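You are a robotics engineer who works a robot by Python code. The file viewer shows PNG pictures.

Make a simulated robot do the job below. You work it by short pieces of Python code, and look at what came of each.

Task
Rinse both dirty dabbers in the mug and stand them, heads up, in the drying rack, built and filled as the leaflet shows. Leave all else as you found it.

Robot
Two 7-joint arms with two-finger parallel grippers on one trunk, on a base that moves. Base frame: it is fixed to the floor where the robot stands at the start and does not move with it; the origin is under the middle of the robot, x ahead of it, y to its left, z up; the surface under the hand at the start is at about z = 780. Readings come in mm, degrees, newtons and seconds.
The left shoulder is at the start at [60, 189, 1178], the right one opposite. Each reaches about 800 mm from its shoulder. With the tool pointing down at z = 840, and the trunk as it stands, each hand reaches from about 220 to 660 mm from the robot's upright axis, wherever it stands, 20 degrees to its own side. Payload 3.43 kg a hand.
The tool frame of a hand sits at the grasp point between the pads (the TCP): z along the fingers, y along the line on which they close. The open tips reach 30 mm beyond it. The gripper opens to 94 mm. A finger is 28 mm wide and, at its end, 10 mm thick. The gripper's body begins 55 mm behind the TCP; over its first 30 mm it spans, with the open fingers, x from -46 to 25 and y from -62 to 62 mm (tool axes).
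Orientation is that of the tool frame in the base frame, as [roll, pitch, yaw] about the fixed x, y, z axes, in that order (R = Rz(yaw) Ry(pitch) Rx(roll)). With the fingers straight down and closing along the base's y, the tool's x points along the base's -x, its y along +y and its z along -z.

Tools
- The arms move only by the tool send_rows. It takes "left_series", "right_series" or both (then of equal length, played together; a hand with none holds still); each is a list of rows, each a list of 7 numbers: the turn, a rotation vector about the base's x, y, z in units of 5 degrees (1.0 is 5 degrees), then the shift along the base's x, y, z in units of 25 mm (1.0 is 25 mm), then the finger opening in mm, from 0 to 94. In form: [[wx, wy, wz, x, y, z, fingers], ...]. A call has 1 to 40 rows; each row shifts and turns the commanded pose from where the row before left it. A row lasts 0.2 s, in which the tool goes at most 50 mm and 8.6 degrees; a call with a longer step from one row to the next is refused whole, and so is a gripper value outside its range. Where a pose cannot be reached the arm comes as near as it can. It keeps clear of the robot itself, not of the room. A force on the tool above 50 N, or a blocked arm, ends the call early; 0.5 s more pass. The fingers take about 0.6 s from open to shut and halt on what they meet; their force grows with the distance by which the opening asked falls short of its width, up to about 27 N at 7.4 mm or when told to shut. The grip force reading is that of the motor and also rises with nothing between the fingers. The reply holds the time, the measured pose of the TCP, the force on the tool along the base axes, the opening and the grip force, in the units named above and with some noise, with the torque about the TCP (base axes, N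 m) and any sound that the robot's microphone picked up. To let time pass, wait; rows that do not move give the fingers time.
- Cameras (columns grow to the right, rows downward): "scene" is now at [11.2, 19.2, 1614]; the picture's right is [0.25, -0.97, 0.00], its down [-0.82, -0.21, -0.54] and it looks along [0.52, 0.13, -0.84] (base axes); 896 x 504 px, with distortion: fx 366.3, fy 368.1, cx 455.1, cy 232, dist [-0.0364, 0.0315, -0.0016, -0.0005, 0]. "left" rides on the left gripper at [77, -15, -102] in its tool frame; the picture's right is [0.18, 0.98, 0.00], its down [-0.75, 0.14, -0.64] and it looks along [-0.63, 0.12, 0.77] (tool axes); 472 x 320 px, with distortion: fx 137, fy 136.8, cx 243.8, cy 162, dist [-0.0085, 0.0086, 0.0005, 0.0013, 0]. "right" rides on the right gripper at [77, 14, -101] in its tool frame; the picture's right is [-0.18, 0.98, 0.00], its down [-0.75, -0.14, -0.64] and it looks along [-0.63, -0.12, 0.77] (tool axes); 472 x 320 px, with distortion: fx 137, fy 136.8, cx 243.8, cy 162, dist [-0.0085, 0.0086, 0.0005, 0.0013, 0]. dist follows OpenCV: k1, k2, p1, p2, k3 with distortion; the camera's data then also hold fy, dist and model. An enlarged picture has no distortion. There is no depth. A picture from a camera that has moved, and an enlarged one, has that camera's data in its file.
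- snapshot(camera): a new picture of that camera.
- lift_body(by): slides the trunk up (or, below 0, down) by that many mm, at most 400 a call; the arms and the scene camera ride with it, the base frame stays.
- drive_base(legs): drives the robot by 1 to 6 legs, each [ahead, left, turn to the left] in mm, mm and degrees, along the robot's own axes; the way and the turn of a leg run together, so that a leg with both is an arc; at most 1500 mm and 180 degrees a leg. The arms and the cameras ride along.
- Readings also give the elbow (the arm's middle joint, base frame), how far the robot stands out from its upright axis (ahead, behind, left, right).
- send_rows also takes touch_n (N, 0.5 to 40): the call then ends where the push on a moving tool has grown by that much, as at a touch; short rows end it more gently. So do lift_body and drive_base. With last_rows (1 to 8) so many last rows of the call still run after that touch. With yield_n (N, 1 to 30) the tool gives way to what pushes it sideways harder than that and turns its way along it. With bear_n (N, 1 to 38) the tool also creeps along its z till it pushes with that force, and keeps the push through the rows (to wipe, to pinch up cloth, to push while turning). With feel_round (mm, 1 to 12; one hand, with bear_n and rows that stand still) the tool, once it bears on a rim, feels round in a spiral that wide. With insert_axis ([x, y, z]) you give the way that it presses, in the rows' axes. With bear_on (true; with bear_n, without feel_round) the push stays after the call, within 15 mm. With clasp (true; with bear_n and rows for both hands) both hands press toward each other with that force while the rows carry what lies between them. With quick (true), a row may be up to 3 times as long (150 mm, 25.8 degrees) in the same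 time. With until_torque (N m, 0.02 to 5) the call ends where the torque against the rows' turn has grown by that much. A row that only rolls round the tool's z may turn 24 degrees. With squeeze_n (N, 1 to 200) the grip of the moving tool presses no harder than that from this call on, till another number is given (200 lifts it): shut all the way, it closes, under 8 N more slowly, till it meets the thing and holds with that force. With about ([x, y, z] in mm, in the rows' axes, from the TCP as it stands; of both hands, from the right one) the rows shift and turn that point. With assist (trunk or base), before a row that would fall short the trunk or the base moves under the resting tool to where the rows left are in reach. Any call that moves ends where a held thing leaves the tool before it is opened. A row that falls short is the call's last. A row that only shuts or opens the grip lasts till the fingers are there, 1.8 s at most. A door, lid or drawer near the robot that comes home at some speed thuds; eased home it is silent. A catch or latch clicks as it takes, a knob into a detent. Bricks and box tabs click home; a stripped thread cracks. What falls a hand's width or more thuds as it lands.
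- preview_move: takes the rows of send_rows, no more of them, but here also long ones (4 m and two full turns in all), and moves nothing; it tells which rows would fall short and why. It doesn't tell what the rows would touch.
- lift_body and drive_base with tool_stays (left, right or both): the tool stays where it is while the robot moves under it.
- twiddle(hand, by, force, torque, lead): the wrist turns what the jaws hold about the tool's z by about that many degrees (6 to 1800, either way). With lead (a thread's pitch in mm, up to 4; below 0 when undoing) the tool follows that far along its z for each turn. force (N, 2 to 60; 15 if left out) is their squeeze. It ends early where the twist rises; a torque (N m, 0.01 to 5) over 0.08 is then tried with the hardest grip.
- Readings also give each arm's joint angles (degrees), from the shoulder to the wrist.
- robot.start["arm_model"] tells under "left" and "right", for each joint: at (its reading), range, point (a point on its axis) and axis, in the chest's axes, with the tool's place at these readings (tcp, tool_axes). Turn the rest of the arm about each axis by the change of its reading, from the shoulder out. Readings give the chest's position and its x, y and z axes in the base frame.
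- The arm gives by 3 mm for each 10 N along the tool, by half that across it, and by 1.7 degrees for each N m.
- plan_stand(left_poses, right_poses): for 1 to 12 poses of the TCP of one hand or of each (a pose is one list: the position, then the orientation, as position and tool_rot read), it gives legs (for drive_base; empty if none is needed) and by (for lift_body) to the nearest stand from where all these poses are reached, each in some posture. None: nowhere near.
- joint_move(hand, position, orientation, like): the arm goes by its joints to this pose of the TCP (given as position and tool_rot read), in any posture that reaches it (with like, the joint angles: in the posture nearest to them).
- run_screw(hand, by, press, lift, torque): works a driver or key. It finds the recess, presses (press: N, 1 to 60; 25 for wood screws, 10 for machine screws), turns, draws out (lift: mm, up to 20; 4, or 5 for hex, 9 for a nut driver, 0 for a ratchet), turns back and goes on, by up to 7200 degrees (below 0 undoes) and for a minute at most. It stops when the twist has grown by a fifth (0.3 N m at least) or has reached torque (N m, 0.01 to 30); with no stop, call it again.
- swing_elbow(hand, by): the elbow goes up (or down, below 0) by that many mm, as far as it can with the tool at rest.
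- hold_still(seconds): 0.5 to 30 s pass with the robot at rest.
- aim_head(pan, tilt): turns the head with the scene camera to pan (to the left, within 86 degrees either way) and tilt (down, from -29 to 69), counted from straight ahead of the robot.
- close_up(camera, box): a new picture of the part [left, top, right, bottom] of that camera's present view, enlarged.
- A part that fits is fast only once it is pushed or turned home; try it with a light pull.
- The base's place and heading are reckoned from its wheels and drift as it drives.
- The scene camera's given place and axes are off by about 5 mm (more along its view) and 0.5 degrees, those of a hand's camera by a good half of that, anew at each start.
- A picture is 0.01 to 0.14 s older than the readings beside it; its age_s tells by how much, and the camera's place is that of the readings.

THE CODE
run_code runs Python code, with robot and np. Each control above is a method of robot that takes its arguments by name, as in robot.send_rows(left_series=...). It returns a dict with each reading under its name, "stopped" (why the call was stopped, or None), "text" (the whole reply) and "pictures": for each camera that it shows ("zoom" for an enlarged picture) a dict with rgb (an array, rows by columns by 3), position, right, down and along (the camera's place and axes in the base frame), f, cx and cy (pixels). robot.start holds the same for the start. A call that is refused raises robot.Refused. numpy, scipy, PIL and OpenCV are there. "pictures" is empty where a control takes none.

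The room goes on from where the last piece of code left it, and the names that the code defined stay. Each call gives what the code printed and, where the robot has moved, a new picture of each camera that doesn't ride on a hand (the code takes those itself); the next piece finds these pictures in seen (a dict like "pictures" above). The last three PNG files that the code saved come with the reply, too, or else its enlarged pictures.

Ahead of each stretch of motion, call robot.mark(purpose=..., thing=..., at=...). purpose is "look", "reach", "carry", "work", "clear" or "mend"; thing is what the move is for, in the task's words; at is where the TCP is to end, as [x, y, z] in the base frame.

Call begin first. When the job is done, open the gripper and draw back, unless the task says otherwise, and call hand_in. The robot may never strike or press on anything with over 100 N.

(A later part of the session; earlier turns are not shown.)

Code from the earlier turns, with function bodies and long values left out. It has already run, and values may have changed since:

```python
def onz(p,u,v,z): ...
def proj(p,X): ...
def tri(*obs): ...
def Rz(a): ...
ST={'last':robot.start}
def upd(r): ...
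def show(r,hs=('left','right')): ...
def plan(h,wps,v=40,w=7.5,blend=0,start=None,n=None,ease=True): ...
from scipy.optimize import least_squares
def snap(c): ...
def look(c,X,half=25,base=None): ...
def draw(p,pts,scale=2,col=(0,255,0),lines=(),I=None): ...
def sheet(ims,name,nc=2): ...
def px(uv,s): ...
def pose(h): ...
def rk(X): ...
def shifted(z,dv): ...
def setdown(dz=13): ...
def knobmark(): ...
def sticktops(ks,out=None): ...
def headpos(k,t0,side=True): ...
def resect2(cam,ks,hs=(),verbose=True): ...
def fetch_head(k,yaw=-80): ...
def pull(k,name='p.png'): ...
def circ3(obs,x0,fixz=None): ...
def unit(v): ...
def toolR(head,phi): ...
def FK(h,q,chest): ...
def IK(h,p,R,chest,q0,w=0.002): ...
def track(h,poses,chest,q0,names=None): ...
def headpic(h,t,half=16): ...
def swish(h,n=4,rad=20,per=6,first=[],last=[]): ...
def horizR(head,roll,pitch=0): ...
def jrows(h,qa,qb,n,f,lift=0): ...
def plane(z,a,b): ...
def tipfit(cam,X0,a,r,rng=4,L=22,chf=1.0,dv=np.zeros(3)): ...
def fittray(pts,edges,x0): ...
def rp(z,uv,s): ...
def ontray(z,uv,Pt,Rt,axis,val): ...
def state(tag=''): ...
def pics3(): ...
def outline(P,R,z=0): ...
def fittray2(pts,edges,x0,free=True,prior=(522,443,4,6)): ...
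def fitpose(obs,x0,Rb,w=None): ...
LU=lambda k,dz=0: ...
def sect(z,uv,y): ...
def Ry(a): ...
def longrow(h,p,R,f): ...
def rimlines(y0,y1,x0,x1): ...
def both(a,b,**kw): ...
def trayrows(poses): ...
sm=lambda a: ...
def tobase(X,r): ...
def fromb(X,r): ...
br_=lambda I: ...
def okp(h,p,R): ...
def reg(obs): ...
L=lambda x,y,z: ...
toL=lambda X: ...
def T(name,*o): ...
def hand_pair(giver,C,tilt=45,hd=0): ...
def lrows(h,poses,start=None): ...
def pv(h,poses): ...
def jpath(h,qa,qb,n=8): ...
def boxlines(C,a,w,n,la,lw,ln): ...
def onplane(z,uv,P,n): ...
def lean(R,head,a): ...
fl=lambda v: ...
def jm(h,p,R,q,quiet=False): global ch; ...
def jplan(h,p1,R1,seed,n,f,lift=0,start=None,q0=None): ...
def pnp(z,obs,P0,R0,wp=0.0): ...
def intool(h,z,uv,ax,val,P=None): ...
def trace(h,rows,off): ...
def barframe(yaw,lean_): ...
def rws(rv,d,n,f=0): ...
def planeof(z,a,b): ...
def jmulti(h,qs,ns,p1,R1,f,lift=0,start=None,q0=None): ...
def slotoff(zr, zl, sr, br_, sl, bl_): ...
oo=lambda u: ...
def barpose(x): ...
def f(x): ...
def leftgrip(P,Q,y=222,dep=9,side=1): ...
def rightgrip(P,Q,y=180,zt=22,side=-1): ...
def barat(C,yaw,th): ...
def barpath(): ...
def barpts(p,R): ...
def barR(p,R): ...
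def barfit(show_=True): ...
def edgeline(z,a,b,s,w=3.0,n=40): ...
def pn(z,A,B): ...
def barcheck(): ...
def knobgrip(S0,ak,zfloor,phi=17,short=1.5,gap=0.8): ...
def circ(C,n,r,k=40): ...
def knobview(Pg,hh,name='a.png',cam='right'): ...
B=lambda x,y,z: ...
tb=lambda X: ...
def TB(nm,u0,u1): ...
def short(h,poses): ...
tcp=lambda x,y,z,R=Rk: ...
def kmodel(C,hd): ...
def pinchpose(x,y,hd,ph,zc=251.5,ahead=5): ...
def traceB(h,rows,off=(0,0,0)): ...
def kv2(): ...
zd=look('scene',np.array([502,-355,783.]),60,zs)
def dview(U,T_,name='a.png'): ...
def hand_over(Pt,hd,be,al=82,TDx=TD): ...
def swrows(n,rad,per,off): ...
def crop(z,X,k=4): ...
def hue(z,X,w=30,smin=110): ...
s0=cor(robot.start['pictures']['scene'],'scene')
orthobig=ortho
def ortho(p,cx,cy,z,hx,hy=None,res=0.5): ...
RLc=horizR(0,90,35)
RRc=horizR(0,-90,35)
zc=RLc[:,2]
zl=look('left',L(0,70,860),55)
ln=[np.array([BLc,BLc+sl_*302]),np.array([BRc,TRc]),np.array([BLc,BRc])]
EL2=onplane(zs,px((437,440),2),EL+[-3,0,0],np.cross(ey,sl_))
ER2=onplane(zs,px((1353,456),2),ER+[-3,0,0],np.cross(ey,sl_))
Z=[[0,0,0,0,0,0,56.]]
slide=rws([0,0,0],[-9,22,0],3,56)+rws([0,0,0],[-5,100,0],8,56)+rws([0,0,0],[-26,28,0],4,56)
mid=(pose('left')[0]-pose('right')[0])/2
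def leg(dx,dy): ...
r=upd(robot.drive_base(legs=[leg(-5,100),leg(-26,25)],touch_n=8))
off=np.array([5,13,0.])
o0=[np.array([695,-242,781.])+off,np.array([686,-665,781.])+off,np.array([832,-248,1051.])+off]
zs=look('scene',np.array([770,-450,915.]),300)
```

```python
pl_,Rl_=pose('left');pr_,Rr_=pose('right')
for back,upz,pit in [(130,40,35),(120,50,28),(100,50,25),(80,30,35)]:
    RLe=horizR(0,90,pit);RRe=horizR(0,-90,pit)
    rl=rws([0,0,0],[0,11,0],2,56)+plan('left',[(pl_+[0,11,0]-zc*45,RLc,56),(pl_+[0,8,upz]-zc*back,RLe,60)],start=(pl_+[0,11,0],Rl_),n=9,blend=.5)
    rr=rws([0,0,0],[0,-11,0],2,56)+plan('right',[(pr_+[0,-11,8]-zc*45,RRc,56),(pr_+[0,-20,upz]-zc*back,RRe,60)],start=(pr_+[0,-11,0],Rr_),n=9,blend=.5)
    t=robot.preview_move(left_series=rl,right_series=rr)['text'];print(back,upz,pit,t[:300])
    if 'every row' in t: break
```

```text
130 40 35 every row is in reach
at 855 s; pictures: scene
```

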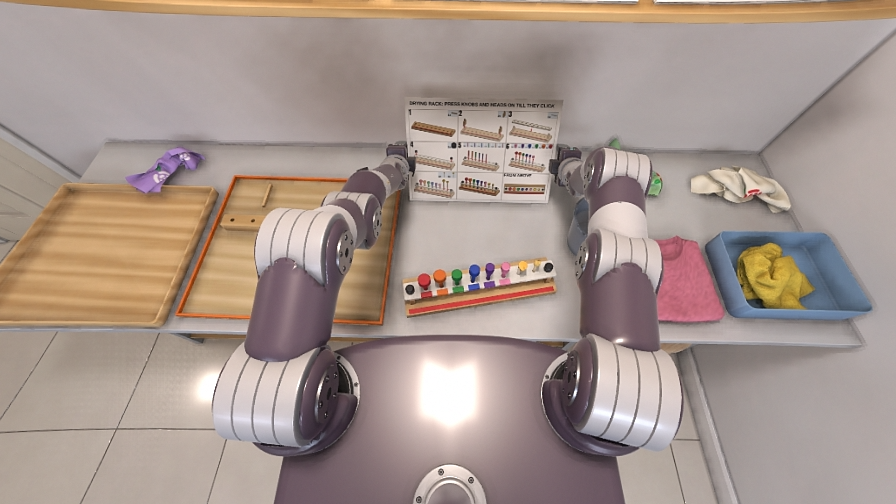

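```python
robot.mark(purpose='clear',thing='leaflet',at=fl(pr_+[0,-20,40]-zc*130))
r=both(rl,rr)
zs=look('scene',L(0,180,838),190);draw(zs,[],2).save('a.png')
sheet([draw(snap('left'),[],2),draw(snap('right'),[],2)],'b.png')
sN=snap('scene');sheet([orthobig(s0,785),orthobig(sN,785)],'c.png',1)
```

```text
t 857.7 stopped: None
  left [652.5, -225.5, 1023.3] [125.2, 0.2, 90.1] F [0.5, 0.4, 0.2] T [0.0, 0.02, 0.0] w 59.8 g 0.0 J [-5.7, 16.4, 96.0, 27.9, -164.8, 15.7, 78.4]
  right [650.7, -696.1, 1023.2] [-125.1, -0.1, -90.1] F [0.3, 0.1, 0.4] T [0.0, 0.01, 0.01] w 59.7 g 0.1 J [19.5, 60.8, -1.2, 106.7, -22.9, -42.2, -83.7]
  > left joints allow a turn about the tool's z of: [250.0, -90.0]
  > right joints allow a turn about the tool's z of: [250.0, -80.0]
at 858 s; pictures: scene, a.png, b.png, c.png
```

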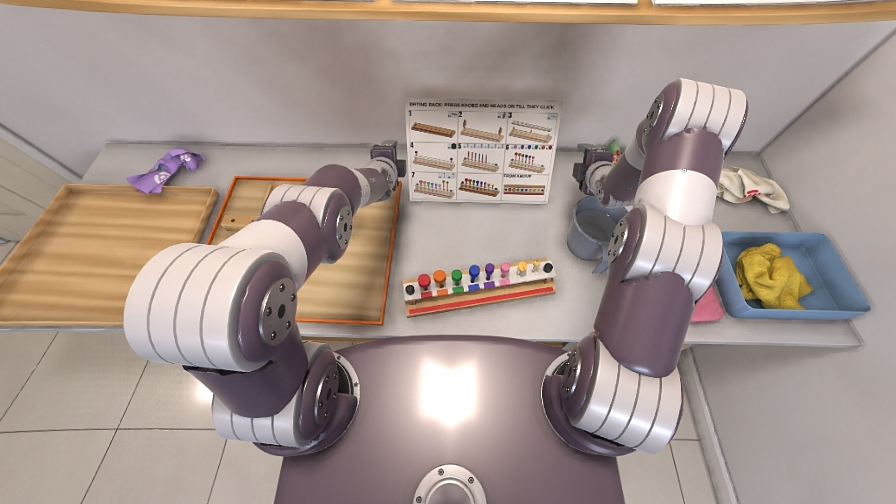

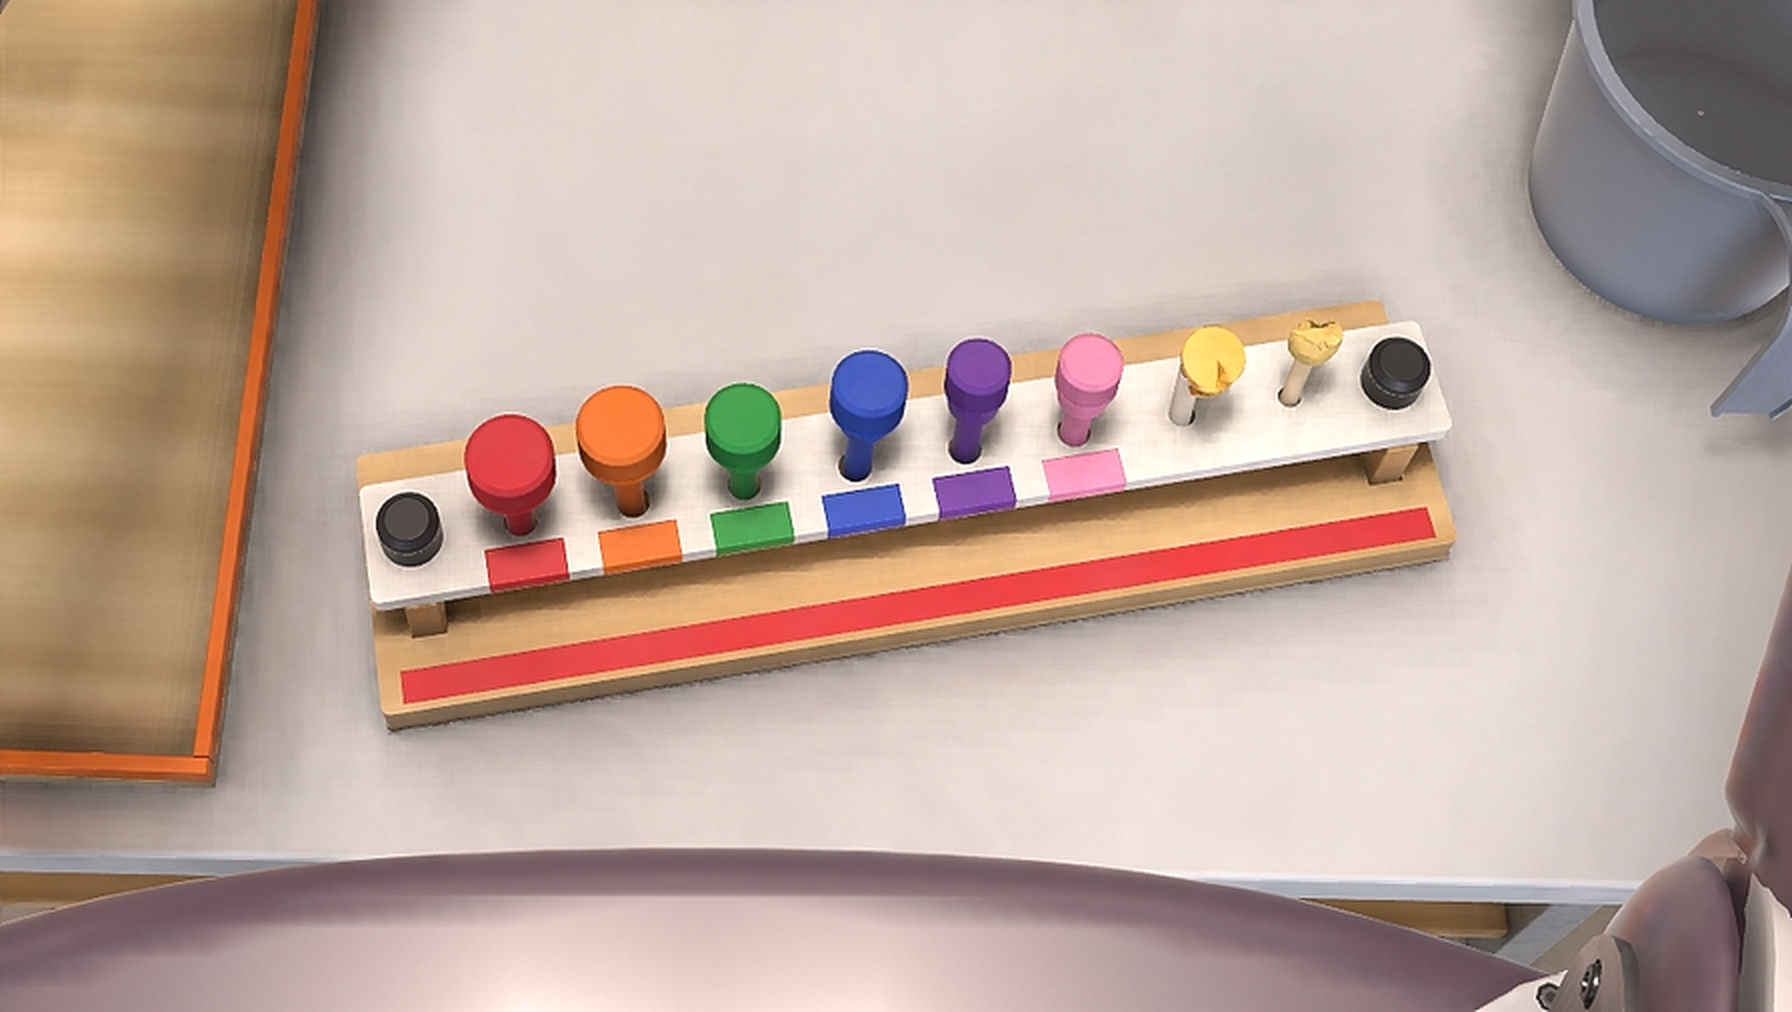

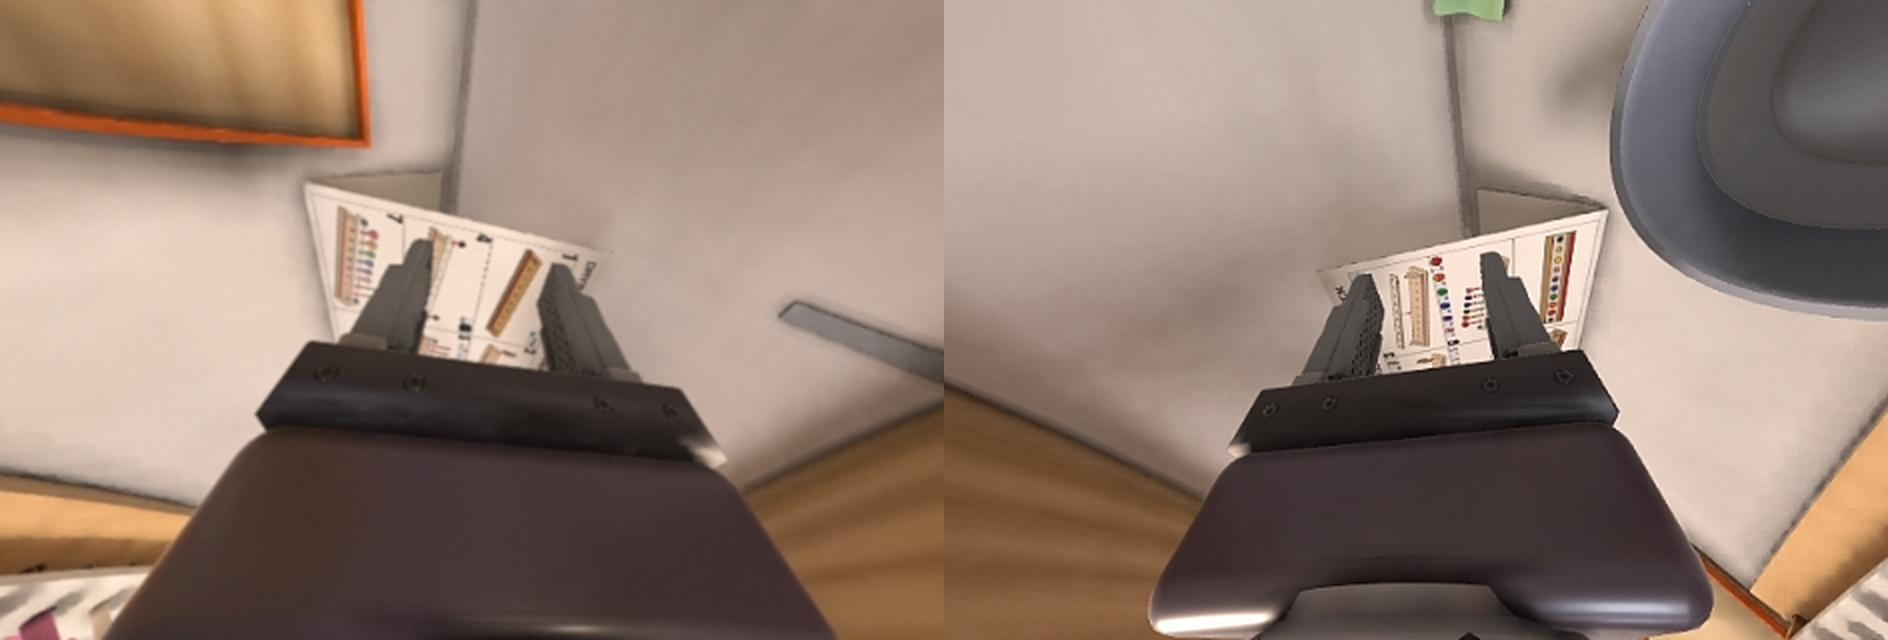

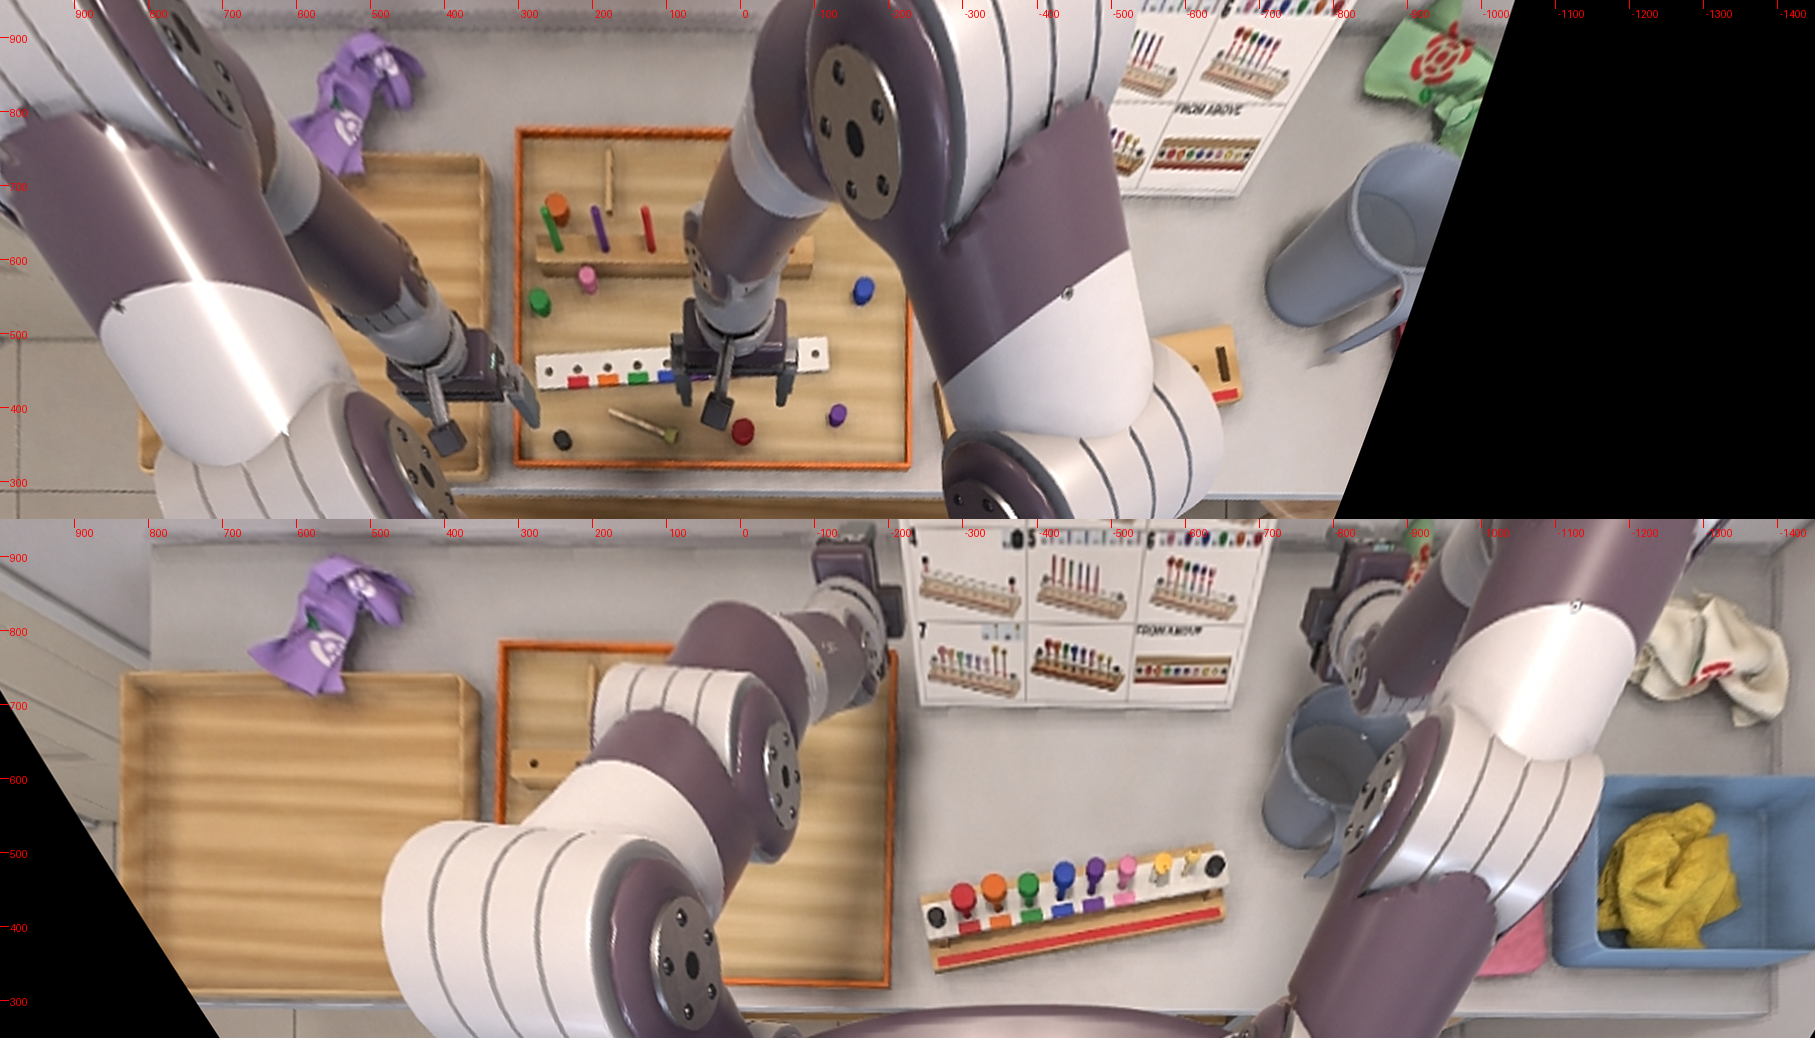

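```python
from scipy.ndimage import map_coordinates, gaussian_filter1d
def topc(z,uv,r):
    C=onz(z,*px(uv,2),895);o=z['position'];a0=np.arctan2(C[1]-o[1],C[0]-o[0]);im=z['rgb'].astype(float)
    for it in range(3):
        P=[]
        for a in a0+np.radians(np.linspace(-88,88,45)):
            k=np.arange(r-2.2,r+2.2,.03);X=C+np.outer(k,[np.cos(a),np.sin(a),0]);q=proj(z,X)
            pr=np.stack([map_coordinates(im[...,c],[q[:,1],q[:,0]],order=1) for c in range(3)],1);g=np.linalg.norm(gaussian_filter1d(pr,8,axis=0,order=1,mode='nearest'),axis=1);P.append(X[g.argmax()])
        P=np.array(P);s=least_squares(lambda x:np.linalg.norm(P[:,:2]-x[:2],axis=1)-x[2],[C[0],C[1],r],loss='cauchy',f_scale=.15);C=np.r_[s.x[:2],895];r=s.x[2]
    return C,r
A={'orange':((879,637),(621,424),14),'green':((1061,613),(743,416),12.5),'blue':((1259,567),(870,383),12.5),'purple':((1428,561),(979,368),10.8),'pink':((1612,533),(1090,362),10.8)}
la=[(826,811),(948,795),(1004,785),(1128,768),(1182,759),(1305,742),(1358,733),(1480,715),(1533,707),(1654,689)];lb=[(598,535),(676,521),(710,516),(789,503),(822,497),(900,485),(933,479),(1010,467),(1042,461),(1120,449)]
dv=np.mean([onz(zs,*px(b,2),838.1)-onz(zd,*px(a,2),838.1) for a,b in zip(la,lb)],0);print(dv);zd2=shifted(zd,dv)
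for n,(a,b,r_) in A.items():
    C1,r1=topc(zd2,a,r_);C2,r2=topc(zs,b,r_);X,e=tri((zd2,*proj(zd2,C1)),(zs,*proj(zs,C2)));print(n,np.round(X[2],1),e,round(r1,2),round(r2,2))
C2,r2=topc(zs,(509,452),14.5);print('red r',r2)
```

```text
[ 1.88  4.91 -0.  ]
orange 856.8 [1.9, 1.9] 14.99 15.04
green 884.7 [0.5, 0.5] 12.98 13.04
blue 875.7 [0.2, 0.2] 13.04 12.99
purple 841.3 [0.2, 0.2] 10.97 11.1
pink 882.7 [0.5, 0.5] 11.11 11.14
red r 15.046501193735574
at 858 s; pictures: none, as the robot has not moved
```

```python
dv=onz(zs,*px((1120,449),2),838.1)-onz(zl,*px((1403-944,548),2),838.1);print(dv);zl2=shifted(zl,dv)
C1,r1=topc(zl2,(1514-944,570),11);C2,r2=topc(zs,(1090,362),11);X,e=tri((zl2,*proj(zl2,C1)),(zs,*proj(zs,C2)));print(X,e,r1,r2)
# the red head, seated for sure (it carried its stick), in the same way from its known stick length
print('red top about',787.5+122.9-13.5)
print(ST['last']['left_width'],ST['last']['right_width'],ST['last']['left_wrist_force'],ST['last']['right_wrist_force'])
```

```text
[-0.31 -4.11  0.  ]
[ 431.96 -507.41  896.35] [0.8, 0.8] 11.02360388018239 11.144778737799394
red top about 896.9
59.8 59.7 [0.5, 0.4, 0.2] [0.3, 0.1, 0.4]
at 858 s; pictures: none, as the robot has not moved
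```

Request:
hand_in()

```text
Handed in.
```

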